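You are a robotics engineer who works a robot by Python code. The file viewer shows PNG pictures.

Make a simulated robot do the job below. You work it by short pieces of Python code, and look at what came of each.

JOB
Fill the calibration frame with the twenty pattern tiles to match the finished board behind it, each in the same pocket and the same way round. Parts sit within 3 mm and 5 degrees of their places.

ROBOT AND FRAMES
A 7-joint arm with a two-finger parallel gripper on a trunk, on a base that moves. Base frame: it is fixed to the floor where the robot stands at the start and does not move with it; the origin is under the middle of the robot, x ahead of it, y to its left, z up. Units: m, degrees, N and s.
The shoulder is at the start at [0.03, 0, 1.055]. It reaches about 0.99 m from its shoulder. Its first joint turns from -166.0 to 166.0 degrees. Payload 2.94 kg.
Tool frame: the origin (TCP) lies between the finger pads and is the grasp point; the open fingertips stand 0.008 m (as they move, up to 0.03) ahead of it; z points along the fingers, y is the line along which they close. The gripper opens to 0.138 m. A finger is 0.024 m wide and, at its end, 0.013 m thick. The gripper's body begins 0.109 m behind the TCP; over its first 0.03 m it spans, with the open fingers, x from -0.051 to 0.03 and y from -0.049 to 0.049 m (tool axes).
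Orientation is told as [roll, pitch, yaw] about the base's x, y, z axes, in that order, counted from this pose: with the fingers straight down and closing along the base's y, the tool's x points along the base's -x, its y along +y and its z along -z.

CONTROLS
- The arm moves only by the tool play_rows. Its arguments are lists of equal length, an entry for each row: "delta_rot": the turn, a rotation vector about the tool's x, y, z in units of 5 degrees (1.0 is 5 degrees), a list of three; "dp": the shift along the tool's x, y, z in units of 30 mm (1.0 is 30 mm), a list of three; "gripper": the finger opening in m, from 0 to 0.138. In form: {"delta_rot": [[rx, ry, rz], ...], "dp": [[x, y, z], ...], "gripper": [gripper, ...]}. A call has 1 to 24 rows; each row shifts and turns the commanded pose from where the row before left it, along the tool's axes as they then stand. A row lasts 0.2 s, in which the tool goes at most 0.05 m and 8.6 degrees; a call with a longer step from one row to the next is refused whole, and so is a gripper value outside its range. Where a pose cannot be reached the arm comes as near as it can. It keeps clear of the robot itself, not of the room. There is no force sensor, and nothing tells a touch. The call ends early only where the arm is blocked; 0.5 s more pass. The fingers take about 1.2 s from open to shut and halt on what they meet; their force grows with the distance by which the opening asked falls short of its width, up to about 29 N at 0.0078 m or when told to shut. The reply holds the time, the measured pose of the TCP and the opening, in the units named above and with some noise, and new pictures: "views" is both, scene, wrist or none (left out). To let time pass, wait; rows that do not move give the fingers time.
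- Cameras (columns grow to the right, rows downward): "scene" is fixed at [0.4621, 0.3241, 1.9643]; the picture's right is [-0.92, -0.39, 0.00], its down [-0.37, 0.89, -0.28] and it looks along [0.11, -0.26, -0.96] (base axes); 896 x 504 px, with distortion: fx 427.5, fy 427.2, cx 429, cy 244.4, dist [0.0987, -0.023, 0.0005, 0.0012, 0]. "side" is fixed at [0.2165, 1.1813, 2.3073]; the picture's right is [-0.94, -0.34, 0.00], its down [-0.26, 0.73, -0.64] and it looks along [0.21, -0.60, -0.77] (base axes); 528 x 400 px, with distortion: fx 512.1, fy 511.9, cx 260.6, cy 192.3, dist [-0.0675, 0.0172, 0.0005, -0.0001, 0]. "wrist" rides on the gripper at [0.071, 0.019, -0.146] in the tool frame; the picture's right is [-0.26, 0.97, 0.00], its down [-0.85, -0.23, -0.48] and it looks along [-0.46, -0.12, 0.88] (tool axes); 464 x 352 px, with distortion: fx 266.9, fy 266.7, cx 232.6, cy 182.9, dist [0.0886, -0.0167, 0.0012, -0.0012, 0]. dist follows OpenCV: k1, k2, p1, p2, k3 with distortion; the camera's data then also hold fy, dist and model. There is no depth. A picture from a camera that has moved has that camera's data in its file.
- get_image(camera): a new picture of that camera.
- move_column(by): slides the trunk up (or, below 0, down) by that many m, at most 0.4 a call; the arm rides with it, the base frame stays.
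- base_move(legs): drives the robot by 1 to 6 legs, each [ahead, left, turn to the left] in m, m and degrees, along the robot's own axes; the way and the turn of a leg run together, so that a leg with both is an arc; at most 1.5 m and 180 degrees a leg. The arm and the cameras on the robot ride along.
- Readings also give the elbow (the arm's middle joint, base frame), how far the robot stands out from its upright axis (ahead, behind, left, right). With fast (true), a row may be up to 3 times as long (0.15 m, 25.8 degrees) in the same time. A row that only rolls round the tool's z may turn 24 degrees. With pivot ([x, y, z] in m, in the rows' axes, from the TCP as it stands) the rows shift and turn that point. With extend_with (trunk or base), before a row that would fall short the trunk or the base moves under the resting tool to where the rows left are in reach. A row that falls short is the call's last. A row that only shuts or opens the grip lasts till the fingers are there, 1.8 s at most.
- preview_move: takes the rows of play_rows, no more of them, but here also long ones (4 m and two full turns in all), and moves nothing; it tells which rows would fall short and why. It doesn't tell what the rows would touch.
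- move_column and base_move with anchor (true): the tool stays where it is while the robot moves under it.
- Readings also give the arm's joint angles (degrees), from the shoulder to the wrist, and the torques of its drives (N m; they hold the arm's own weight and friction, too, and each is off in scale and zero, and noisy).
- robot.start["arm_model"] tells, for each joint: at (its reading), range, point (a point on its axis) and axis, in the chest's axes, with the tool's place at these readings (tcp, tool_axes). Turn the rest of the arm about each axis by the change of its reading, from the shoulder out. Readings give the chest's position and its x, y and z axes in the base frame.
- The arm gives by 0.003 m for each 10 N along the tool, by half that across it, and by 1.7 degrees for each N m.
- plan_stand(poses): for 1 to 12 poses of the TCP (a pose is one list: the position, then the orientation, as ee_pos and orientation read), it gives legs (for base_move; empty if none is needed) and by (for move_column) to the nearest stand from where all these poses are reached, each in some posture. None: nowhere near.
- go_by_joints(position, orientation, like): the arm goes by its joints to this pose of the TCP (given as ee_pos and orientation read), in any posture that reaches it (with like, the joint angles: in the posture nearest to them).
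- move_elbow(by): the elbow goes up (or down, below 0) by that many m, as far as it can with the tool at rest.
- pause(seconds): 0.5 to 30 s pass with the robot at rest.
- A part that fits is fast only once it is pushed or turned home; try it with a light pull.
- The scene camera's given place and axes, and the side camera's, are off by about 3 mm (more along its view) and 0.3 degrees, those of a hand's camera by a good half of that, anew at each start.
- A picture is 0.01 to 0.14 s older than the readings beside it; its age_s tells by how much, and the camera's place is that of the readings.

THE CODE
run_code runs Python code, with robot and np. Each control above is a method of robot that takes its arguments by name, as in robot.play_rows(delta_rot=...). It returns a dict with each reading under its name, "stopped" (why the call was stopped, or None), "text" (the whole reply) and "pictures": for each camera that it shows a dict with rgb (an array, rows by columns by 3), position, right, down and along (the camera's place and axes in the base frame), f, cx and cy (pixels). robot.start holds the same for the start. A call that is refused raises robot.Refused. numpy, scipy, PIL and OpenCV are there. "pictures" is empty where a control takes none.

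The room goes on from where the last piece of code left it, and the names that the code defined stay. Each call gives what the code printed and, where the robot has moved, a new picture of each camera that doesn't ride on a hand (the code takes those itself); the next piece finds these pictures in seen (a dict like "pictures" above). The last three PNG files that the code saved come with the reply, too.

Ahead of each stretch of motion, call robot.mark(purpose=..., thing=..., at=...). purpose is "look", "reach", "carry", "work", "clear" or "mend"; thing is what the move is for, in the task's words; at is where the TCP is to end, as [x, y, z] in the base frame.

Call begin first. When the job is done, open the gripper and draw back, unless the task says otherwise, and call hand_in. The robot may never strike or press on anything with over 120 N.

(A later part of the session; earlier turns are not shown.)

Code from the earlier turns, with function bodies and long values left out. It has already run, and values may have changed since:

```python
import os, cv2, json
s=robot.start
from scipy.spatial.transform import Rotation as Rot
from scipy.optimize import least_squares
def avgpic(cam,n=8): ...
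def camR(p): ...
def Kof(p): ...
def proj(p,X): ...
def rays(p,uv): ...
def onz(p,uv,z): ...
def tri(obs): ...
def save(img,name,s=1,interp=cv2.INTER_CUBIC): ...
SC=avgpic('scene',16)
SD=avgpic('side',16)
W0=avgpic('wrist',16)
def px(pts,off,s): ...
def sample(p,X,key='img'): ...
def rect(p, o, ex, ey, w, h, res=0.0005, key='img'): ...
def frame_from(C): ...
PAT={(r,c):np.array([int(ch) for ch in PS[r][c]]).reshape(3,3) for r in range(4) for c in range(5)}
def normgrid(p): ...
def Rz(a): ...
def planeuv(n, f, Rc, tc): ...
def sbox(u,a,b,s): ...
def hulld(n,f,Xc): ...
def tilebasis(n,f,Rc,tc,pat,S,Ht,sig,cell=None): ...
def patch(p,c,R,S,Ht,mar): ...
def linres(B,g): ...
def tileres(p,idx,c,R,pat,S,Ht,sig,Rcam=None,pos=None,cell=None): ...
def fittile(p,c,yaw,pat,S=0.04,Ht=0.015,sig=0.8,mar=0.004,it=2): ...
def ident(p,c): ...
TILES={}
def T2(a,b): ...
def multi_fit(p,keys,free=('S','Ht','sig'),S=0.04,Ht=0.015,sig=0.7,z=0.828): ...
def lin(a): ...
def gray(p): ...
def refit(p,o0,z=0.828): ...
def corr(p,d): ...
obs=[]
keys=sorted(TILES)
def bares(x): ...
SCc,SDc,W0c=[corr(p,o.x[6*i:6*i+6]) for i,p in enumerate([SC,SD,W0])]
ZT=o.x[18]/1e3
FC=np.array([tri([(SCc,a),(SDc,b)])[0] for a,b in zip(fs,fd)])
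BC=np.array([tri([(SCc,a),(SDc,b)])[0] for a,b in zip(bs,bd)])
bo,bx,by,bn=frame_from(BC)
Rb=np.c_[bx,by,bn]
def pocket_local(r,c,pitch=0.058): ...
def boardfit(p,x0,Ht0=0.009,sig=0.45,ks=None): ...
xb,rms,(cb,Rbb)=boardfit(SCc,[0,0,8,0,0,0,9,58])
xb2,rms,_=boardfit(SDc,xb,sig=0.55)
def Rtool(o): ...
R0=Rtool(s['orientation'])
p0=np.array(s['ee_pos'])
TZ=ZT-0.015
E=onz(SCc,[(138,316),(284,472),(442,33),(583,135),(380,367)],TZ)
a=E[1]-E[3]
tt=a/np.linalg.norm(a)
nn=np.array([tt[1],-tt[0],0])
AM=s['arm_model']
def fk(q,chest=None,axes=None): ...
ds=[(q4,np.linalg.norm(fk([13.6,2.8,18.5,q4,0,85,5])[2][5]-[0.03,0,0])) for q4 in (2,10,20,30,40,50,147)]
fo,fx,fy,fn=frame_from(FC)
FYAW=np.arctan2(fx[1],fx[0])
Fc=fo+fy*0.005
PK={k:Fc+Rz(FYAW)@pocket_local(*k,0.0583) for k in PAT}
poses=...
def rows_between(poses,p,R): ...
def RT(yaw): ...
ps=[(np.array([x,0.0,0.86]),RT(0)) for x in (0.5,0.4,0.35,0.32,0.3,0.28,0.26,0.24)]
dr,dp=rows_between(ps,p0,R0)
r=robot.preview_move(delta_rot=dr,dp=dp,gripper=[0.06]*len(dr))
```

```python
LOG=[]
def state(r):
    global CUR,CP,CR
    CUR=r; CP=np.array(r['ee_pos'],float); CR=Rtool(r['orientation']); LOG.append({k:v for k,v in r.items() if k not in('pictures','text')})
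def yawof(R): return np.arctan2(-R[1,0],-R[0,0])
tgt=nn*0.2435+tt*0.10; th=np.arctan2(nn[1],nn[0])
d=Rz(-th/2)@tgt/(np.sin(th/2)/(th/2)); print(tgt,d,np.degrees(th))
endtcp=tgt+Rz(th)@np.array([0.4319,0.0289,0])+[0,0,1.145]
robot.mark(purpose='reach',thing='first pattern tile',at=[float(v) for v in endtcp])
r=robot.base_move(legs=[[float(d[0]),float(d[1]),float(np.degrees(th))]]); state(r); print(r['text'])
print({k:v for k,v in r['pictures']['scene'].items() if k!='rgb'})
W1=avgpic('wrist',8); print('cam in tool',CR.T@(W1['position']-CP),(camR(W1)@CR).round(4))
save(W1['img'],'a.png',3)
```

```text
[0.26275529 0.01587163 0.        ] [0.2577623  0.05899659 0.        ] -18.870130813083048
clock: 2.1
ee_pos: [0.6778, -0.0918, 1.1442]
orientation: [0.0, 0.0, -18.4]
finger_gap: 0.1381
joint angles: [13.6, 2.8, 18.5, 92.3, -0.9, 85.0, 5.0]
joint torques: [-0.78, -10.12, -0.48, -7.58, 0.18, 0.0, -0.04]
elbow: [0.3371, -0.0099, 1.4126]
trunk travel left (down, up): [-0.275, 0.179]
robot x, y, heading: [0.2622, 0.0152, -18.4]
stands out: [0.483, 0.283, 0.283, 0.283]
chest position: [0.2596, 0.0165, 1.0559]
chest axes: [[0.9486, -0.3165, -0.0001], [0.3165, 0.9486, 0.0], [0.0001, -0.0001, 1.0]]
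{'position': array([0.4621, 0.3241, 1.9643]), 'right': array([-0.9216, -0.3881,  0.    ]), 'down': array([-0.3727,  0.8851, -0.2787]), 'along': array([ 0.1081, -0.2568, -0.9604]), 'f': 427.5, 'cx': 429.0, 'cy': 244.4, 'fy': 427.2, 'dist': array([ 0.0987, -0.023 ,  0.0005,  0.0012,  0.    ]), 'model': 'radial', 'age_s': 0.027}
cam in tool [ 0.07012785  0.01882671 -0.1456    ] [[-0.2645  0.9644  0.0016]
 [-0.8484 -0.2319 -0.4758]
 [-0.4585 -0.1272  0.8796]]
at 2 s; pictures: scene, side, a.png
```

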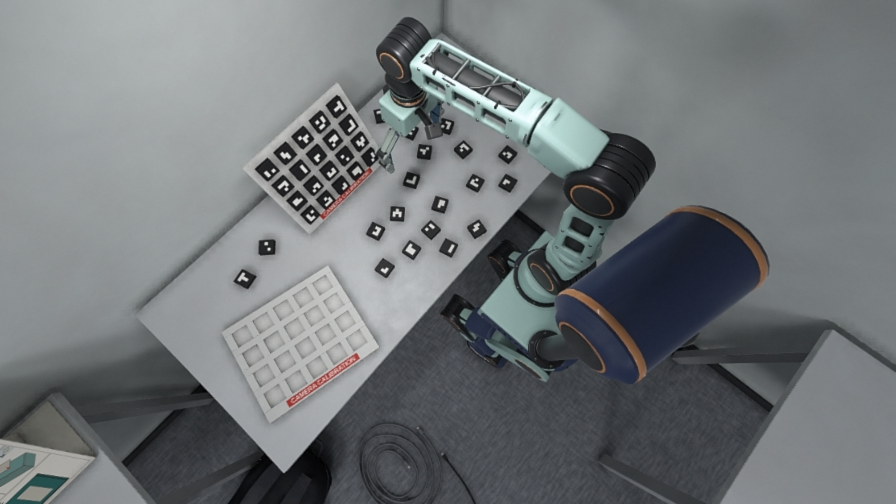

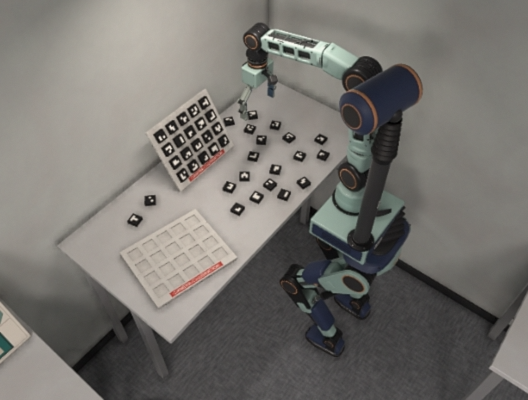

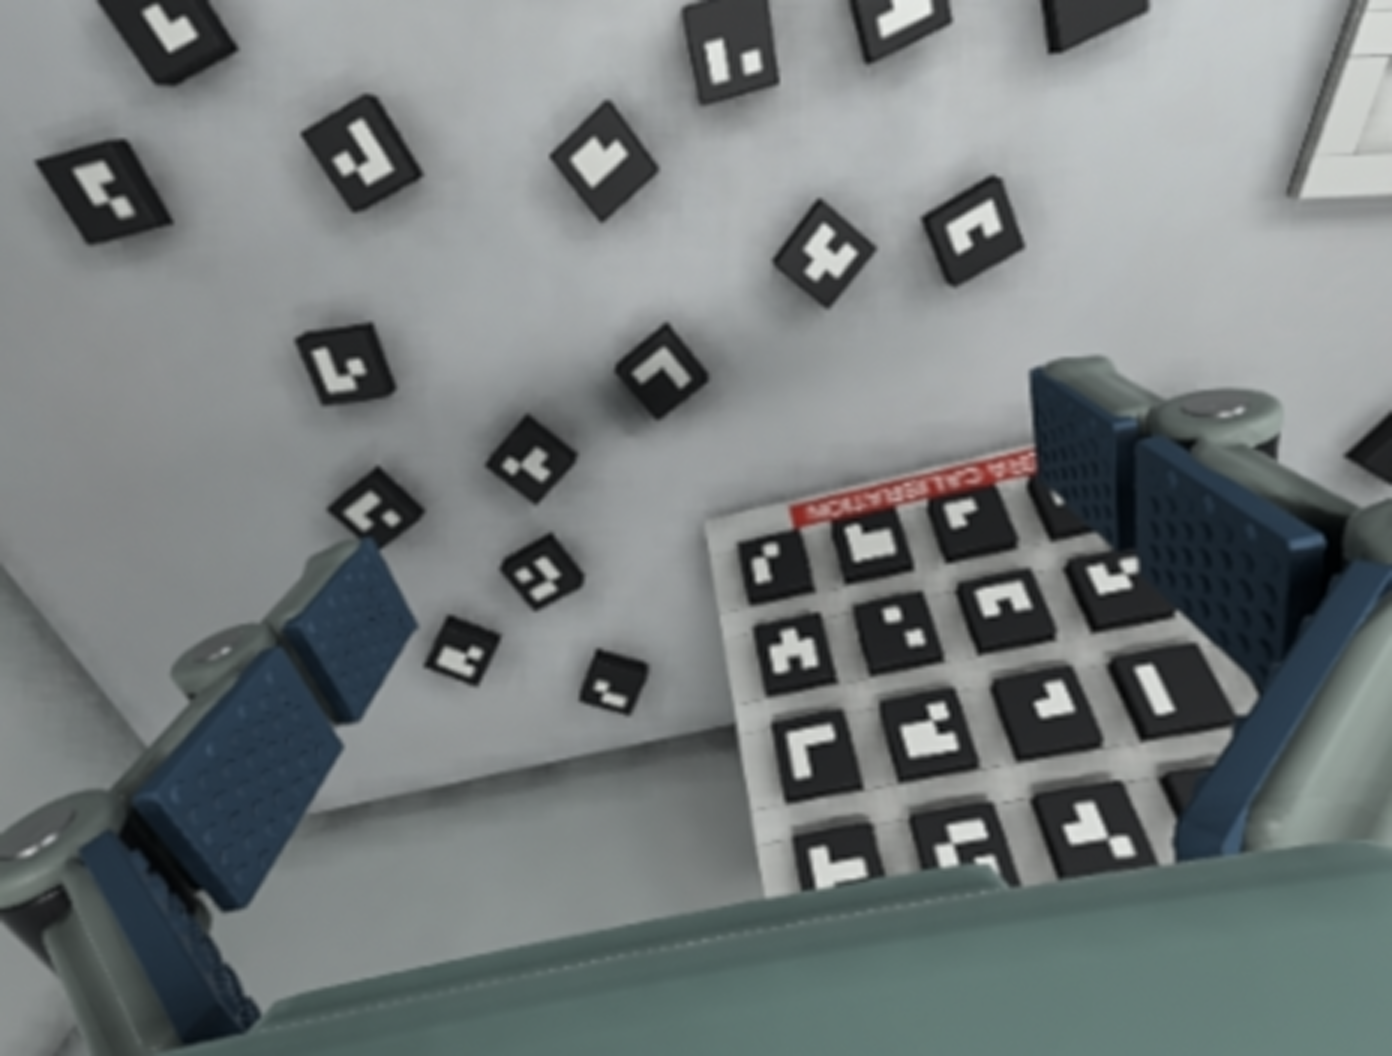

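```python
MT=np.array([0.0702,0.0188,-0.1455]); 
MR=np.array([[-0.2643,0.9645,0.0],[-0.8486,-0.2322,-0.4754],[-0.4583,-0.1259,0.8798]]); U,_,Vt=np.linalg.svd(MR); MR=U@Vt
def tcp_of(p):
    R=camR(p).T@MR; return p['position']-R@MT,R
HE=np.zeros(6)  # hand-eye correction in tool axes (mm, deg)
def wcorr(p,he=None):
    he=HE if he is None else he
    P,R=tcp_of(p); q=dict(p); Rc=MR@Rot.from_rotvec(np.radians(he[3:])).as_matrix().T@R.T
    q['right'],q['down'],q['along']=Rc; q['position']=P+R@(MT+he[:3]/1e3); return q
BODY=np.array([(0,1056),(150,1045),(275,990),(700,890),(995,855),(1010,870),(1392,830),(1392,1056)])/3
def tipz(g): return 0.008+0.022*np.clip(1-(g/0.138)**2,0,1)
def gmask(p,gap,grow=1):
    m=np.ones((352,464),np.uint8); cv2.fillPoly(m,[np.round(BODY).astype(np.int32)],0)
    q=dict(p); q['position']=MT+HE[:3]/1e3; q['right'],q['down'],q['along']=MR
    tz=tipz(gap)
    for sg in (-1,1):
        segs=[[(gap/2-0.001,tz+0.002),(gap/2+0.016,tz+0.002),(gap/2-0.001,tz-0.036),(gap/2+0.028,tz-0.036)],
              [(gap/2-0.002,tz-0.036),(gap/2+0.03,tz-0.036),(min(gap/2,0.03)-0.003,-0.07),(0.06+gap/6,-0.07)],
              [(min(gap/2,0.03)-0.003,-0.07),(0.06+gap/6,-0.07),(0.005,-0.109),(0.055,-0.109)]]
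        for sgm in segs:
            P=np.array([[x,sg*y,z] for x in(-0.015,0.015) for y,z in sgm])
            c=(P-q['position'])@MR.T; uv=c[:,:2]/c[:,2:]*p['f']; 
            rr=np.minimum((uv**2).sum(1)/p['f']**2,1.5); uv=uv*(1+0.0886*rr-0.0167*rr**2)[:,None]+[p['cx'],p['cy']]
            cv2.fillConvexPoly(m,cv2.convexHull(np.round(uv).astype(np.int32)),0)
    return cv2.erode(m,np.ones((2*grow+1,2*grow+1),np.uint8)) if grow else m
SQ=np.array([[-1,-1,0],[1,-1,0],[1,1,0],[-1,1,0]])*0.02
HT=0.0152
def visible(p,c,R,mar=0.003):
    cs=np.vstack([SQ*(1+mar/0.02),SQ*(1+mar/0.02)-[0,0,HT]])@R.T+c
    cc=(cs-p['position'])@camR(p).T
    if (cc[:,2]<0.05).any() or (np.abs(cc[:,:2]/cc[:,2:])>1.2).any(): return 0
    uv=proj(p,cs); h,w=gray(p).shape
    if uv[:,0].min()<1 or uv[:,1].min()<1 or uv[:,0].max()>w-2 or uv[:,1].max()>h-2: return 0
    m=np.zeros((h,w),np.uint8); cv2.fillConvexPoly(m,cv2.convexHull(np.round(uv).astype(np.int32)),1)
    return (m&p['mask']).sum()/m.sum() if p.get('mask') is not None else 1
def findtile(p,k,c,y,sig=0.56,rng=6,step=3):
    best=None; idx=patch(p,c,Rz(y),0.04,HT,0.004)
    for dx in np.arange(-rng,rng+.1,step)*1e-3:
        for dy in np.arange(-rng,rng+.1,step)*1e-3:
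            r_,co=tileres(p,idx,c+[dx,dy,0],Rz(y),PAT[k],0.04,HT,sig*2); e=np.mean(r_**2)
            if best is None or e<best[0]: best=(e,c+[dx,dy,0])
    return fittile(p,best[1],y,PAT[k],0.04,HT,sig)
WOBS=[]  # (raw pic, key, uv of 4 corners)
def harvest(raw,gap,ks,verbose=True):
    raw['mask']=gmask(raw,gap); gray(raw); p=wcorr(raw); out={}
    for k in ks:
        c,y=TILES[k]
        if visible(p,c,Rz(y))<0.97: continue
        c2,y2,rms=findtile(p,k,c,y)
        if verbose: print(k,((c2-c)*1e3).round(1)[:2],round(np.degrees(y2-y),1),'rms',round(rms,1),end=' | ')
        if rms<11: WOBS.append((raw,k,proj(p,SQ@Rz(y2).T+c2))); out[k]=(c2,y2)
    print(); return out
harvest(W0,0.138,keys); harvest(W1,0.138,keys)
SC1=avgpic('scene',8); SD1=avgpic('side',8)
FOBS=[]
for ci,(p,pc,sig) in enumerate([(SC1,SCc,0.42),(SD1,SDc,0.53)]):
    q=dict(pc); q['img']=p['img']; q.pop('gl',None)
    for k in keys:
        c,y=TILES[k]; c2,y2,rms=findtile(q,k,c,y,sig,3)
        if rms<10.5 and np.linalg.norm(c2-c)<0.006: FOBS.append((ci,k,proj(q,c2)))
for ci,j,uv in obs:
    if ci<2: FOBS.append((ci,keys[j],uv))
print(len(FOBS))
CAMD=np.zeros((2,6))
def BA(verbose=True):
    global HE,ZT,SCc,SDc,CAMD
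    raws=list({id(w[0]):w[0] for w in WOBS}.values()); ri={id(w):i for i,w in enumerate(raws)}
    def f(x):
        cams=[corr(SC,x[0:6]),corr(SD,x[6:12])]; he=x[12:18]; z=x[18]/1e3; P=x[20:].reshape(-1,3); S=x[19]/40
        ws=[wcorr(w,he) for w in raws]; r=[]
        for ci in (0,1):
            oo=[o_ for o_ in FOBS if o_[0]==ci]; X=np.array([[*(P[keys.index(o_[1]),:2]/1e3),z] for o_ in oo])
            r.append(((proj(cams[ci],X)-np.array([o_[2] for o_ in oo]))/0.15).ravel())
        for i,w in enumerate(ws):
            oo=[o_ for o_ in WOBS if ri[id(o_[0])]==i]
            X=np.array([(SQ)@Rz(np.radians(P[keys.index(o_[1]),2])).T+[*(P[keys.index(o_[1]),:2]/1e3),z] for o_ in oo])
            e=proj(w,X)-np.array([o_[2] for o_ in oo]); m=e.mean(1); r.append((m/0.12).ravel()); r.append(((e-m[:,None])/0.3).ravel())
        r.append(np.r_[x[0:3]/[3,3,5],x[3:6]/0.25,x[6:9]/4,x[9:12]/0.25,x[12:15]/2,x[15:18]/0.2,x[19]-40,(P[:,2]-Y0)/2])
        return np.concatenate(r)
    Y0=np.array([np.degrees(TILES[k][1]) for k in keys])
    x0=np.r_[CAMD.ravel(),HE,ZT*1e3,40,np.array([[*(TILES[k][0][:2]*1e3),np.degrees(TILES[k][1])] for k in keys]).ravel()]
    o=least_squares(f,x0,loss='soft_l1',max_nfev=25); x=o.x; sd=np.sqrt(np.diag(np.linalg.inv(o.jac.T@o.jac)))
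    CAMD=x[:12].reshape(2,6); HE=x[12:18]; ZT=x[18]/1e3; SCc=corr(SC,CAMD[0]); SDc=corr(SD,CAMD[1])
    for j,k in enumerate(keys): TILES[k]=(np.r_[x[20+3*j:22+3*j]/1e3,ZT],np.radians(x[22+3*j]))
    print('HE',HE.round(2),'sd',sd[12:18].round(2),'ZT',round(ZT,4),round(sd[18],2),'rms',np.sqrt(np.mean(o.fun**2)).round(2)); print(CAMD.round(2))
    return o
o=BA()
v=W1['img'].copy(); v[W1['mask']==0]*=[1.6,0.7,0.7]; save(v,'a.png',2)
```

```text
(0, 0) [ 0.5 -2.5] -0.1 rms 6.7 | (0, 1) [ 0.3 -2.2] 0.0 rms 5.2 | (1, 1) [ 0.7 -2.2] -0.7 rms 4.6 | (1, 2) [-0.3 -2.6] -0.1 rms 4.7 | (1, 4) [ 0.6 -3.3] 0.1 rms 5.1 | (2, 0) [ 0.4 -2.6] 0.3 rms 5.9 | (2, 1) [-0.3 -3.4] -0.1 rms 4.1 | (2, 4) [ 0.6 -2.8] -0.0 rms 6.5 | (3, 3) [ 0.6 -2.4] -0.3 rms 7.6 | 
(0, 2) [-4.5 -1.3] 0.1 rms 4.4 | (0, 3) [-4.8 -1.8] 0.1 rms 4.9 | (1, 0) [-4.9 -0.7] -0.4 rms 5.1 | (1, 3) [-5.1 -2.4] -0.9 rms 4.1 | (1, 4) [-4.1 -1.1] -0.1 rms 7.0 | (2, 0) [-4.  -0.4] 0.1 rms 6.8 | (2, 1) [-5.6 -0.7] -0.3 rms 4.4 | (2, 2) [-3.2 -1.1] -0.3 rms 6.4 | (2, 4) [-3.7 -0.9] -0.4 rms 6.1 | (3, 1) [-5.2 -1.1] -0.9 rms 4.8 | (3, 4) [-4.8 -2.3] 1.0 rms 3.9 | 
72
HE [-2.86  2.71 -0.75 -0.24 -0.06  0.09] sd [1.88 1.64 2.02 0.11 0.08 0.13] ZT 0.8352 2.35 rms 0.5
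[[ 1.34 -1.1  -1.3   0.02 -0.38 -0.35]
 [ 5.85 -6.67 -4.06  0.11 -0.22 -0.4 ]]
at 2 s; pictures: a.png
```

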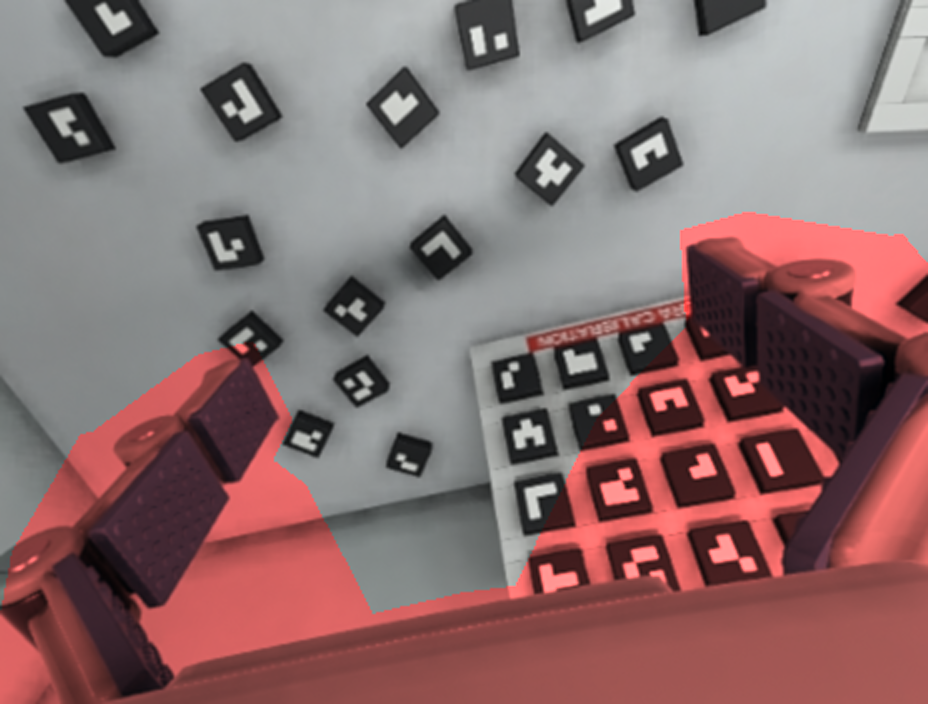

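```python
def here():
    p=robot.get_image(camera='wrist')['pictures']['wrist']; return tcp_of(p)
def shoulder():
    A=np.array(CUR['chest axes']); x,y,h=CUR['robot x, y, heading']; return np.array([x+0.03*np.cos(np.radians(h)),y+0.03*np.sin(np.radians(h)),1.055])
def rounded(W,rad):
    W=[np.array(w,float) for w in W]; pts=[W[0]]
    for i in range(1,len(W)-1):
        a,b,c=W[i-1],W[i],W[i+1]; la=np.linalg.norm(b-pts[-1]); lc=np.linalg.norm(c-b)
        ra=min(rad[i-1][0],la); rc=min(rad[i-1][1],lc*(1 if i==len(W)-2 else 0.5))
        A=b+(a-b)/np.linalg.norm(a-b)*ra; C=b+(c-b)/lc*rc
        for t in np.linspace(0,1,25): pts.append((1-t)**2*A+2*t*(1-t)*b+t*t*C)
    pts.append(W[-1]); pts=np.array(pts); sl=np.r_[0,np.cumsum(np.linalg.norm(np.diff(pts,axis=0),axis=1)+1e-9)]
    ss=np.linspace(0,sl[-1],600); return np.stack([np.interp(ss,sl,pts[:,i]) for i in range(3)],1),ss
def timed(P,ss,R0_,R1_,dyaw,s_rot=0.0,e_rot=0.0,vmax=0.048,wmax=8.3,up=(0.3,0.65,0.9),dn=(0.85,0.55,0.22)):
    L=ss[-1]; f=np.clip((ss-s_rot)/max(L-s_rot-e_rot,1e-6),0,1)
    cost=np.r_[0,np.cumsum(np.maximum(np.diff(ss)/vmax,np.abs(np.diff(f)*np.degrees(dyaw))/wmax))]; tot=cost[-1]
    n=max(0,int(np.ceil(tot-sum(up)-sum(dn)))); v=np.r_[up,np.ones(n),dn]
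    if tot<sum(up)+sum(dn)-1.3: v=np.array([0.4,0.85,1,0.7,0.3]) if tot>2.1 else np.array([0.5,1,0.8,0.3])
    cs=np.cumsum(v)/v.sum()*tot; out=[]
    res=Rot.from_matrix((Rz(dyaw)@R0_).T@R1_).as_rotvec()
    for c in cs:
        ff=np.interp(c,cost,f); out.append((np.array([np.interp(c,cost,P[:,i]) for i in range(3)]),Rz(dyaw*ff)@R0_@Rot.from_rotvec(res*ff).as_matrix()))
    return out
def play(poses,grips,start=None,preview=True):
    p,R=start if start is not None else here()
    dr,dp=rows_between(poses,p,R); grips=[float(g) for g in grips]
    if preview:
        pv=robot.preview_move(delta_rot=dr,dp=dp,gripper=grips)
        if 'row' in str(pv.get('would fall short')): raise RuntimeError(pv['text'])
    r=robot.play_rows(delta_rot=dr,dp=dp,gripper=grips); state(r)
    if r['stopped']: print('STOPPED',r['text'])
    return r
def report(tag,tp,tR,raw):
    P,R=tcp_of(raw); print(tag,'t',CUR['clock'],'err',((P-tp)*1e3).round(2),np.degrees(Rot.from_matrix(R@tR.T).as_rotvec()).round(2),'read-cam',((CP-P)*1e3).round(1),'gap',CUR['finger_gap'],'q',CUR['joint angles'],'elb',CUR['elbow'][2],'trunk',CUR['trunk travel left (down, up)'][0])
def wrap(a): return (a+np.pi)%(2*np.pi)-np.pi
k=(3,2); c,y=TILES[k]; psi=wrap(y-np.pi); print(c,np.degrees(psi))
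p,R=here(); tp=np.array([c[0],c[1],0.925])
P,ss=rounded([p,[c[0],c[1],1.0],tp],[(0.2,0.07)])
poses=timed(P,ss,R,RT(psi),wrap(psi-yawof(R))); print(len(poses))
dr,dp=rows_between(poses,p,R); print(robot.preview_move(delta_rot=dr,dp=dp,gripper=[0.058]*len(dr)))
robot.mark(purpose='reach',thing='pattern tile for row 4, column 3',at=[float(c[0]),float(c[1]),0.853])
r=play(poses,[0.058]*len(poses),(p,R)); print(r['text'])
W2=avgpic('wrist',8); report('hover',tp,RT(psi),W2)
save(W2['img'],'a.png',3)
```

```text
[0.68433589 0.12659532 0.83522919] -11.134784627124755
10
{'stopped': None, 'text': 'every row is in reach', 'every row is in reach': '', 'pictures': {}}
clock: 4.5
ee_pos: [0.6859, 0.1266, 0.9273]
orientation: [0.2, 0.2, -11.1]
finger_gap: 0.058
joint angles: [-8.4, 16.6, 30.5, 115.1, -10.5, 51.0, 37.3]
joint torques: [0.23, -11.68, 1.08, -5.55, 0.28, 0.0, -0.08]
elbow: [0.4213, 0.0027, 1.3897]
joints allow a turn about the tool's z of: [140.0, -250.0]
trunk travel left (down, up): [-0.275, 0.179]
robot x, y, heading: [0.2599, 0.0222, -18.2]
stands out: [0.423, 0.283, 0.29, 0.283]
chest position: [0.2601, 0.0166, 1.0559]
chest axes: [[0.9485, -0.3167, 0.0001], [0.3167, 0.9485, 0.0], [0.0, 0.0001, 1.0]]
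hover t 4.5 err [ 2.78  0.42 -0.5 ] [ 0.18  0.09 -0.03] read-cam [-1.2 -0.4  2.8] gap 0.058 q [-8.4, 16.6, 30.5, 115.1, -10.5, 51.0, 37.3] elb 1.3897 trunk -0.275
at 4 s; pictures: scene, side, a.png
```

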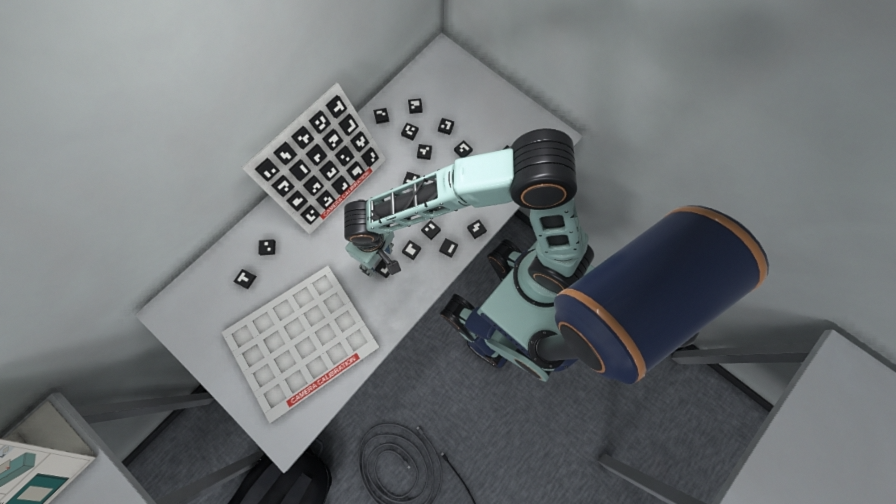

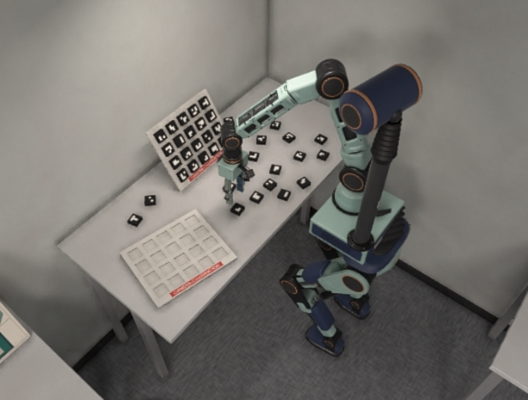

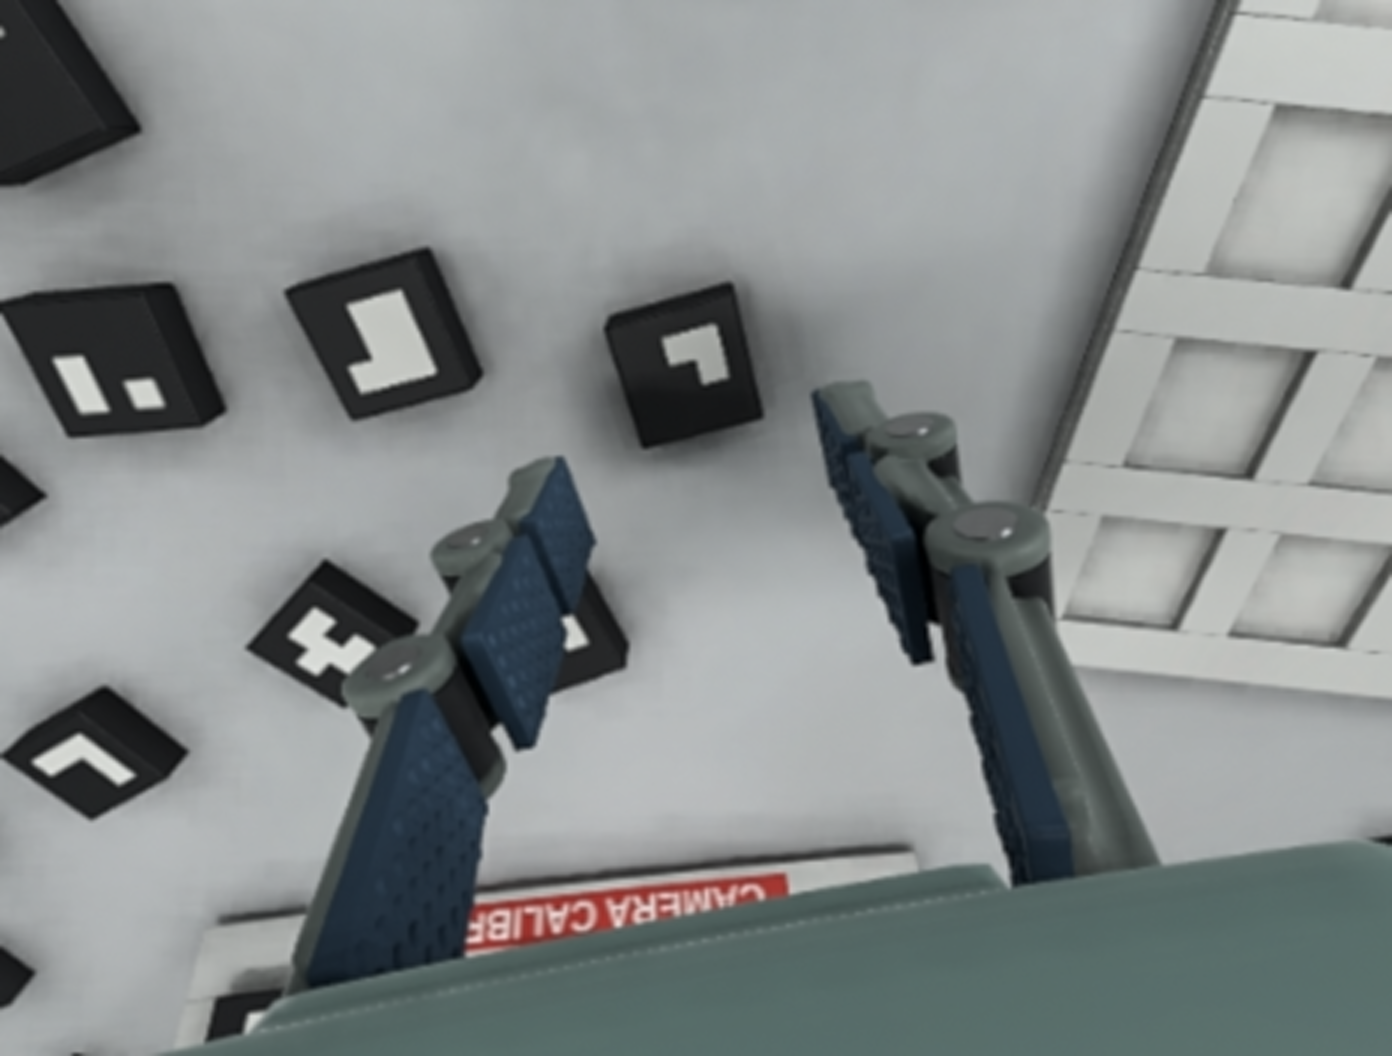

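```python
save(W2['img'][110:230,130:340],'a.png',7)
save(W2['img'][0:250,330:464],'b.png',6)
def fktcp(r):
    P,R,_=fk(r['joint angles']); A=np.array(r['chest axes']).T; return A@P+np.array(r['chest position'])
print('fk',fktcp(CUR),'read',CP,'cam',tcp_of(W2)[0])
print('fk',fktcp(LOG[0]),'read',LOG[0]['ee_pos'],'cam',tcp_of(W1)[0])
print('fk',fktcp(s),'read',s['ee_pos'],'cam',tcp_of(W0)[0])
W2['mask']=gmask(W2,0.058); 
def fit6(p,k,c,R,sig=0.56,free=(0,1,2,5),Ht=None,mar=0.004,prior=None,it=2):
    Ht=Ht or HT; x=np.zeros(7); x[6]=Ht*1e3; free=list(free)
    def pose(x): return c+x[:3]/1e3,Rot.from_rotvec(np.radians(x[3:6])).as_matrix()@R
    for i in range(it):
        idx=patch(p,*pose(x),0.04,Ht,mar)
        def f(v):
            xx=x.copy(); xx[free]=v; return tileres(p,idx,*pose(xx),PAT[k],0.04,xx[6]/1e3,sig)[0]
        o=least_squares(f,x[free],loss='soft_l1',f_scale=8,max_nfev=25); x[free]=o.x
    return (*pose(x),x,np.sqrt(np.mean(o.fun**2)))
W2n=dict(W2); W2n['mask']=None
for k in [(3,2),(3,3),(0,0),(1,4)]:
    c,y=TILES[k]; c2,y2,rms=findtile(W2n,k,c,y,rng=9); c3,R3,x,rms3=fit6(W2n,k,c2,Rz(y2),free=(0,1,2,5,6)); print(k,c3.round(4),x.round(2),np.degrees(y2).round(1),round(rms,1),round(rms3,1))
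W1n=dict(W1)
for k in [(2,0),(2,4),(2,2),(1,0),(1,4),(2,1),(3,1)]:
    c,y=TILES[k]; c2,y2,rms=findtile(W1n,k,c,y,rng=9); c3,R3,x,rms3=fit6(W1n,k,c2,Rz(y2),free=(0,1,2,5,6)); print(k,c3.round(4),x.round(2),np.degrees(y2).round(1),round(rms,1),round(rms3,1))
```

```text
fk [0.68597272 0.12580275 0.92631358] read [0.6859 0.1266 0.9273] cam [0.68711518 0.1270164  0.92450432]
fk [ 0.67819311 -0.09294053  1.14563887] read [0.6778, -0.0918, 1.1442] cam [ 0.67781048 -0.09202543  1.14433518]
fk [0.43129786 0.0289747  1.14408204] read [0.4319, 0.0289, 1.1452] cam [0.4325202  0.02834925 1.14451632]
(3, 2) [0.681  0.1255 0.8329] [ 0.43 -0.27 -2.31  0.    0.   -0.08 12.76] 168.6 6.4 6.0
(3, 3) [0.6339 0.0496 0.8323] [ 0.15 -1.38 -2.97  0.    0.   -0.03 18.39] 348.8 7.7 6.6
(0, 0) [ 0.6064 -0.0264  0.8306] [-0.27 -3.65 -4.58  0.    0.   -0.19 16.42] 69.3 7.2 5.6
(1, 4) [ 0.7174 -0.1459  0.8307] [ 1.74 -5.71 -4.53  0.    0.   -0.39 15.55] 185.1 7.2 4.9
(2, 0) [ 0.6105 -0.106   0.8329] [-0.06 -0.3  -2.37  0.    0.   -0.02 23.14] 94.7 7.0 6.7
(2, 4) [ 0.712  -0.034   0.8297] [ 1.14  0.23 -5.54  0.    0.   -0.   15.16] 19.1 6.8 6.1
(2, 2) [0.7472 0.0374 0.8288] [ 1.74  1.3  -6.43  0.    0.    0.08 14.45] 266.0 7.2 6.3
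(1, 0) [ 0.5412 -0.2073  0.8314] [-0.63 -1.27 -3.8   0.    0.    0.01 15.81] 352.5 5.3 5.0
(1, 4) [ 0.7153 -0.1444  0.8305] [ 0.92 -0.88 -4.7   0.    0.   -0.05 13.7 ] 185.0 7.2 7.0
(2, 1) [ 0.4847 -0.33    0.8293] [-1.79 -3.57 -5.98  0.    0.   -0.03 15.47] 161.5 4.7 4.3
(3, 1) [ 0.6123 -0.2947  0.8305] [-0.06 -2.55 -4.7   0.    0.   -0.01 16.08] 335.0 4.9 4.7
at 4 s; pictures: a.png, b.png
```

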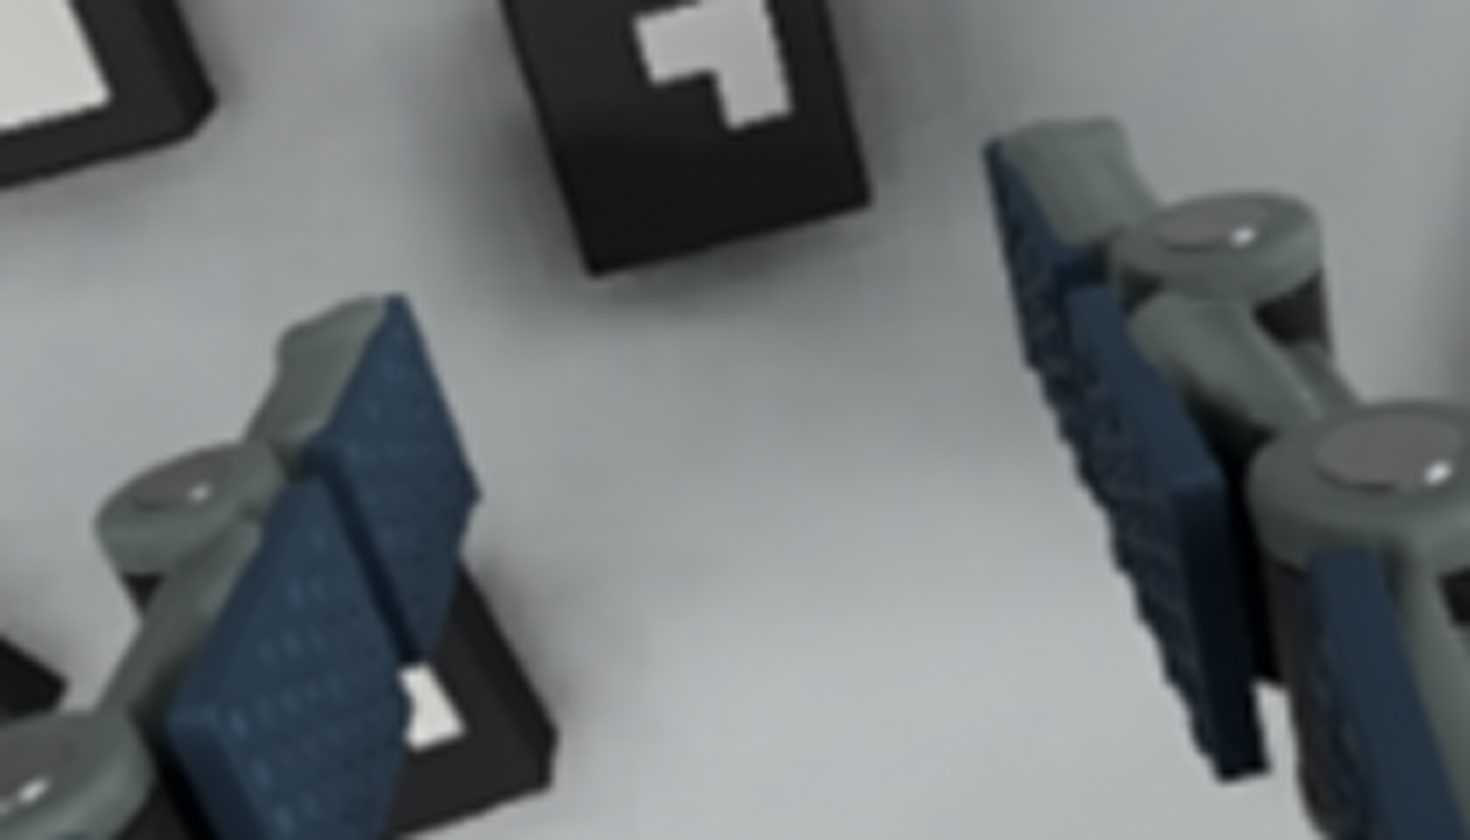

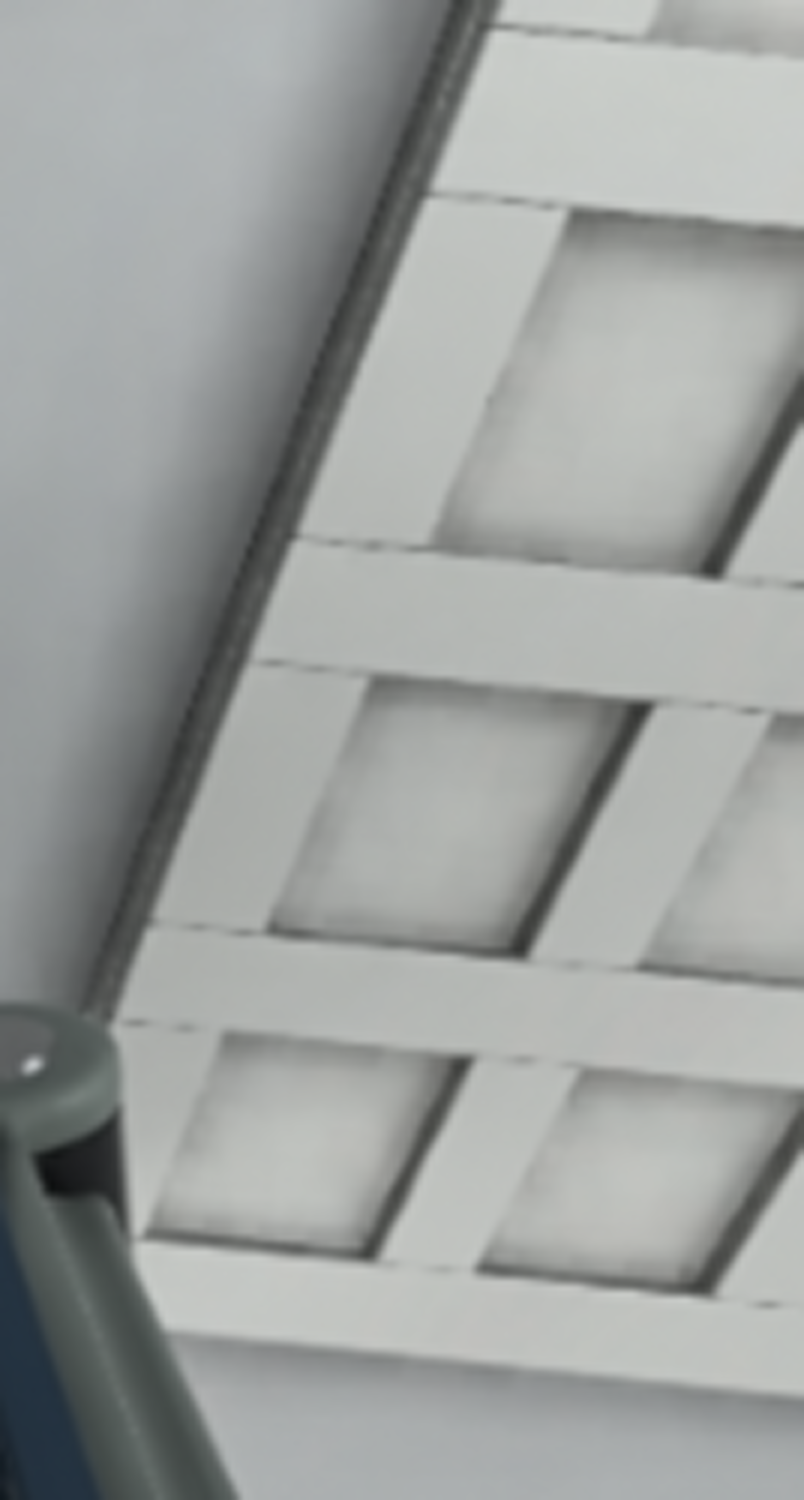

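```python
from scipy.ndimage import map_coordinates
TC=dict(W2); TC['position']=MT.copy(); TC['right'],TC['down'],TC['along']=MR
def tipfit(use=slice(None)):
    ob=[(0.138,px([(363,540),(417,627),(1031,370),(1037,478)],(0,0),3),0),(0.058,px([(403,293),(482,493),(984,147),(1030,365)],(130,110),7),1)]
    def f(x):
        q=corr(TC,x[:6]); r=[]
        for g,uv,j in ob:
            X=np.array([[x[8]/2e3,-g/2,0],[-x[8]/2e3,-g/2,0],[x[8]/2e3,g/2,0],[-x[8]/2e3,g/2,0]]); X[:,2]=x[6+j]/1e3
            r.append(((proj(q,X)-uv)/np.array([0.4,0.4,0.4,1.0])[:,None]).ravel())
        return np.r_[np.concatenate(r),x[:3]/2,x[3:6]/0.2,(x[6]-8)/0.5,(x[8]-24)/0.5]
    o=least_squares(f,[0,0,0,0,0,0,8,27,24]); print(o.x.round(2),o.fun.round(1),np.sqrt(np.diag(np.linalg.inv(o.jac.T@o.jac))).round(2)); return o.x
xt=tipfit()
FG=dict(pitch=0.058,W=0.042)
def edgepts(p,c,R,skip=(),rng=0.003,extra_mask=None,ns=7):
    """measure the pocket rims: returns list of (pocket, edge normal(local), s, uv)"""
    g=gray(p); m=p['mask'] if extra_mask is None else p['mask']&extra_mask; out=[]
    ts=np.linspace(-rng,rng,41); W=FG['W']
    for k in PAT:
        if k in skip: continue
        pc=pocket_local(*k,FG['pitch'])
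        for nx,ny in [(1,0),(-1,0),(0,1),(0,-1)]:
            n=np.array([nx,ny,0.]); t=np.array([-ny,nx,0.])
            for s_ in np.linspace(-0.015,0.015,ns):
                L=pc+n*W/2+t*s_+ts[:,None,None]*n+np.linspace(-0.002,0.002,5)[None,:,None]*t
                X=L@R.T+c; cc=(X[20,2]-p['position'])@camR(p).T
                if cc[2]<0.05 or abs(cc[0]/cc[2])>0.9 or abs(cc[1]/cc[2])>0.7: continue
                uv=proj(p,X)
                if uv[...,0].min()<2 or uv[...,1].min()<2 or uv[...,0].max()>g.shape[1]-3 or uv[...,1].max()>g.shape[0]-3: continue
                if not m[np.round(uv[...,1]).astype(int),np.round(uv[...,0]).astype(int)].all(): continue
                if 'spl' not in p:
                    from scipy.ndimage import spline_filter; p['spl']=spline_filter(g,3)
                pr=map_coordinates(p['spl'],[uv[...,1],uv[...,0]],order=3,prefilter=False).mean(1)
                d=np.gradient(pr); d=np.convolve(d,[1/9,2/9,3/9,2/9,1/9],'same'); i=int(np.argmax(d))
                if i<3 or i>37: continue
                off=0.5*(d[i-1]-d[i+1])/(d[i-1]-2*d[i]+d[i+1]); tt_=ts[i]+off*(ts[1]-ts[0])
                con=(pr[min(i+8,40)]-pr[max(i-8,0)])/pr[min(i+8,40)]
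                if con<0.08: continue
                out.append((k,(nx,ny),con,proj(p,(pc+n*(W/2+tt_)+t*s_)@R.T+c)))
    return out
def edgeres(p,E,c,R,pitch,W,D=None):
    D=rays(p,np.array([e[3] for e in E])) if D is None else D
    o_=(p['position']-c)@R; d=D@R; X=o_+d*(-o_[2]/d[:,2])[:,None]
    pc=np.array([pocket_local(*e[0],pitch) for e in E]); n=np.array([e[1] for e in E])
    return (((X-pc)[:,:2]*n).sum(1)-W/2)*1e3
def fitframe(p,c,R,skip=(),extra_mask=None,geom=False,zsd=3.,tsd=0.3,rngs=(0.004,0.0025),verbose=True):
    x=np.r_[np.zeros(6),FG['pitch']*1e3,FG['W']*1e3]
    def pose(x): return c+x[:3]/1e3,Rot.from_rotvec(np.radians(x[3:6])).as_matrix()@R
    for rng in rngs:
        E=edgepts(p,*pose(x),skip,rng,extra_mask); D=rays(p,np.array([e[3] for e in E]))
        def f(x): return np.r_[edgeres(p,E,*pose(x),x[6]/1e3,x[7]/1e3,D)/0.2,x[2]/zsd,x[3:5]/tsd,(x[6]-FG['pitch']*1e3)/(1 if geom else 0.001),(x[7]-FG['W']*1e3)/(2 if geom else 0.05),x[:2]/10,x[5]/2]
        o=least_squares(f,x,loss='soft_l1'); x=o.x
    sd=np.sqrt(np.diag(np.linalg.inv(o.jac.T@o.jac))); res=o.fun[:len(E)]*0.2
    if verbose: print('frame n',len(E),'x',x.round(2),'sd',sd.round(2),'mad',np.median(np.abs(res)).round(3))
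    return (*pose(x),x,E,res)
fu=px([(222,1030),(474,1058),(380,1260),(143,1235),(367,675),(655,705),(528,958),(270,930),(570,208),(722,577),(433,550),(577,1068),(715,1296),(476,1270)],(330,0),6)
X=onz(W2,fu,0.825); Lc=(X-Fc)@Rz(FYAW); print((Lc*1e3).round(1)[:,:2].tolist())
a=onz(W2,px([(655,705),(630,703),(528,958),(508,948),(722,577),(703,572),(300,537),(268,530),(425,197),(385,190)],(330,0),6),0.825); print(((a-Fc)@Rz(FYAW)*1e3).round(1)[:,:2].tolist(),((W2['position']-Fc)@Rz(FYAW)*1e3).round(1))
```

```text
[ 0.01  0.74  1.48  0.02 -0.06 -0.1   7.91 29.3  23.46] [ 3.1 -0.9 -2.   0.8  0.6 -0.2  0.9  0.6  0.   0.3 -0.7  1.1 -1.6 -1.1 -0.7 -0.3  0.   0.4  0.7  0.1 -0.3 -0.5 -0.2 -1.1] [0.54 0.63 0.6  0.18 0.19 0.11 0.49 0.71 0.23]
[[137.6, 67.2], [95.6, 67.9], [95.0, 108.5], [137.3, 108.2], [137.4, 8.5], [95.0, 9.1], [94.9, 49.7], [136.3, 49.1], [136.5, -50.7], [94.8, -9.0], [135.5, -9.2], [78.8, 67.9], [36.2, 109.0], [78.1, 108.6]]
[[95.0, 9.1], [98.6, 9.1], [94.9, 49.7], [98.7, 48.4], [94.8, -9.0], [97.7, -9.5], [154.4, -9.3], [159.2, -9.9], [155.1, -50.4], [160.4, -50.8]] [284.5 -35.6 245. ]
at 4 s; pictures: none, as the robot has not moved
```

```python
def fingerpoly(gap):
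    tz=tipz(gap); h=gap/2; out=[]
    for sg in (-1,1):
        k2=h+0.012+ (0.069-h)*0.05
        segs=[[(h-0.0005,tz+0.001),(h+0.0145,tz+0.001),(h-0.0005,tz-0.036),(h+0.015,tz-0.036)],
              [(h+0.004,tz-0.026),(h+0.027,tz-0.026),(h+0.004,tz-0.05),(h+0.027,tz-0.05)],
              [(h-0.001,tz-0.036),(h+0.016,tz-0.036),(h-0.001,tz-0.074),(h+0.016,tz-0.074)],
              [(h+0.002,tz-0.062),(h+0.03,tz-0.062),(h+0.002,tz-0.09),(h+0.03,tz-0.09)],
              [(h+0.002,tz-0.08),(h+0.026,tz-0.08),(0.014,-0.109),(0.05,-0.109)]]
        for i,sgm in enumerate(segs): out.append(np.array([[x,sg*y,z] for x in((-0.013,0.013) if i in(0,2) else (-0.015,0.015)) for y,z in sgm]))
    return out
def tipz(g): return 0.030-(0.0805-np.sqrt(0.0805**2-(g/2-0.0137)**2))
HET=np.array([0.0,0.74,1.2,0.02,-0.06,-0.1])
def gmask(p,gap,grow=1):
    m=np.ones((352,464),np.uint8); cv2.fillPoly(m,[np.round(BODY).astype(np.int32)],0)
    q=corr(TC,HET)
    for P in fingerpoly(gap):
        c=(P-q['position'])@camR(q).T; uv=c[:,:2]/c[:,2:]*q['f']
        rr=np.minimum((uv**2).sum(1)/q['f']**2,1.5); uv=uv*(1+0.0886*rr-0.0167*rr**2)[:,None]+[q['cx'],q['cy']]
        cv2.fillConvexPoly(m,cv2.convexHull(np.round(uv).astype(np.int32)),0)
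    return cv2.erode(m,np.ones((2*grow+1,2*grow+1),np.uint8)) if grow else m
W2['mask']=gmask(W2,0.058)
v=W2['img'].copy(); v[W2['mask']==0]*=[1.6,0.7,0.7]; 
FG.update(pitch=0.0585,W=0.042)
c_,R_,x,E,res=fitframe(W2,np.r_[Fc[:2],0.825],Rz(FYAW),geom=True,zsd=0.01,tsd=0.15)
v=cv2.resize(v,None,fx=3,fy=3,interpolation=cv2.INTER_CUBIC)
for e in E: cv2.circle(v,tuple(int(round(t)) for t in (e[3]+0.5)*3-0.5),2,(255,255,0),-1)
save(v,'a.png')
# parallax check between the two views at this stand
HE=np.zeros(6); 
for k in keys: TILES[k]=(np.r_[TILES[k][0][:2],0.831],TILES[k][1])
WOBS.clear(); harvest(W0,0.138,keys); harvest(W1,0.138,keys); harvest(W2,0.058,keys)
def BA(verbose=True,hesd=None):
    global HE,ZT,SCc,SDc,CAMD,PERT
    raws=list({id(w[0]):w[0] for w in WOBS}.values()); ri={id(w):i for i,w in enumerate(raws)}; nr=len(raws)
    grp=[[o_ for o_ in WOBS if ri[id(o_[0])]==i] for i in range(nr)]
    def f(x):
        cams=[corr(SC,x[0:6]),corr(SD,x[6:12])]; he=x[12:18]; z=x[18]/1e3; P=x[20:80].reshape(-1,3); S=x[19]/40; pe=x[80:].reshape(nr,6); r=[]
        for ci in (0,1):
            oo=[o_ for o_ in FOBS if o_[0]==ci]; X=np.array([[*(P[keys.index(o_[1]),:2]/1e3),z] for o_ in oo])
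            r.append(((proj(cams[ci],X)-np.array([o_[2] for o_ in oo]))/0.15).ravel())
        for i,w in enumerate(raws):
            oo=grp[i]; w=corr(wcorr(w,he),pe[i])
            X=np.array([(SQ)@Rz(np.radians(P[keys.index(o_[1]),2])).T+[*(P[keys.index(o_[1]),:2]/1e3),z] for o_ in oo])
            e=proj(w,X)-np.array([o_[2] for o_ in oo]); m=e.mean(1); r.append((m/0.12).ravel()); r.append(((e-m[:,None])/0.5).ravel())
            r.append(pe[i]/([4,4,1,.1,.1,.4] if raws[i] is W0 else [1,1,1,.1,.1,.1]))
        r.append(np.r_[x[0:3]/[3,3,5],x[3:6]/0.25,x[6:9]/4,x[9:12]/0.25,(x[12:15]-HET[:3])/0.7,x[15:18]/0.2,x[19]-40,(P[:,2]-Y0)/2])
        return np.concatenate(r)
    Y0=np.array([np.degrees(TILES[k][1]) for k in keys])
    x0=np.r_[CAMD.ravel(),HE,ZT*1e3,40,np.array([[*(TILES[k][0][:2]*1e3),np.degrees(TILES[k][1])] for k in keys]).ravel(),np.zeros(6*nr)]
    o=least_squares(f,x0,max_nfev=25); x=o.x; sd=np.sqrt(np.diag(np.linalg.inv(o.jac.T@o.jac)))
    CAMD=x[:12].reshape(2,6); HE=x[12:18]; ZT=x[18]/1e3; SCc=corr(SC,CAMD[0]); SDc=corr(SD,CAMD[1]); PERT=x[80:].reshape(nr,6)
    for j,k in enumerate(keys): TILES[k]=(np.r_[x[20+3*j:22+3*j]/1e3,ZT],np.radians(x[22+3*j]))
    print('HE',HE.round(2),'sd',sd[12:18].round(2),'ZT',round(ZT,4),round(sd[18],2),'rms',np.sqrt(np.mean(o.fun**2)).round(2)); print(CAMD.round(2)); print(PERT.round(2))
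    return o
o=BA()
```

```text
frame n 90 x [ 1.41  1.49  0.   -0.03  0.07 -0.33 58.97 42.15] sd [0.15 0.18 0.01 0.1  0.08 0.05 0.06 0.06] mad 0.064
(0, 0) [-1.2 -4.8] 0.1 rms 6.8 | (0, 1) [-1.9 -5.6] 0.1 rms 5.2 | (0, 2) [ 0.7 -6.7] 0.2 rms 4.8 | (0, 3) [ 1.8 -7.1] 0.5 rms 5.9 | (1, 1) [-1.7 -4.7] 0.1 rms 4.7 | (1, 2) [-1.6 -7.1] 0.1 rms 4.7 | (1, 3) [ 2.3 -8.1] -0.3 rms 4.7 | (1, 4) [ 0.2 -5.7] 0.3 rms 5.3 | (2, 0) [-0.8 -5.6] 0.2 rms 6.0 | (2, 1) [-1.  -8.7] 0.2 rms 4.2 | (2, 2) [-0.7 -4. ] 0.2 rms 6.9 | (2, 4) [-0.5 -4.6] 0.4 rms 6.6 | (3, 2) [-1.5 -3.7] -0.7 rms 6.3 | (3, 3) [-1.3 -4.2] 0.1 rms 7.7 | (3, 4) [ 2.3 -6.7] 0.5 rms 4.4 | 
(0, 2) [-3.6 -4.6] 0.2 rms 4.5 | (0, 3) [-3.1 -5. ] 0.1 rms 4.9 | (1, 0) [-5.1 -4.8] 0.0 rms 5.1 | (1, 3) [-2.8 -5.8] 0.0 rms 4.1 | (1, 4) [-3.9 -3.8] 0.1 rms 7.0 | (2, 0) [-4.6 -3.7] 0.1 rms 6.8 | (2, 1) [-5.6 -6.3] -0.0 rms 4.4 | (2, 2) [-4.  -2.5] 0.1 rms 6.6 | (2, 4) [-4.1 -3. ] 0.0 rms 6.1 | (3, 1) [-4.4 -5.6] 0.0 rms 4.7 | (3, 4) [-2.5 -4.7] 0.3 rms 4.0 | 
(3, 2) [-2.8 -1.3] -0.2 rms 6.1 | (3, 3) [-3.4 -2.2] -0.2 rms 7.3 | 
HE [ 0.03  0.69  1.21 -0.18 -0.04 -0.19] sd [0.69 0.68 0.69 0.09 0.1  0.13] ZT 0.8297 1.22 rms 0.18
[[ 0.05  1.63  1.71 -0.08 -0.17 -0.1 ]
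 [ 1.69  0.15 -0.93  0.02 -0.02 -0.2 ]]
[[-2.41  0.51  0.19  0.04 -0.   -0.05]
 [ 0.56 -0.17  0.14  0.   -0.04  0.03]
 [-0.52 -0.05 -0.34 -0.01  0.03  0.02]]
at 4 s; pictures: a.png
```

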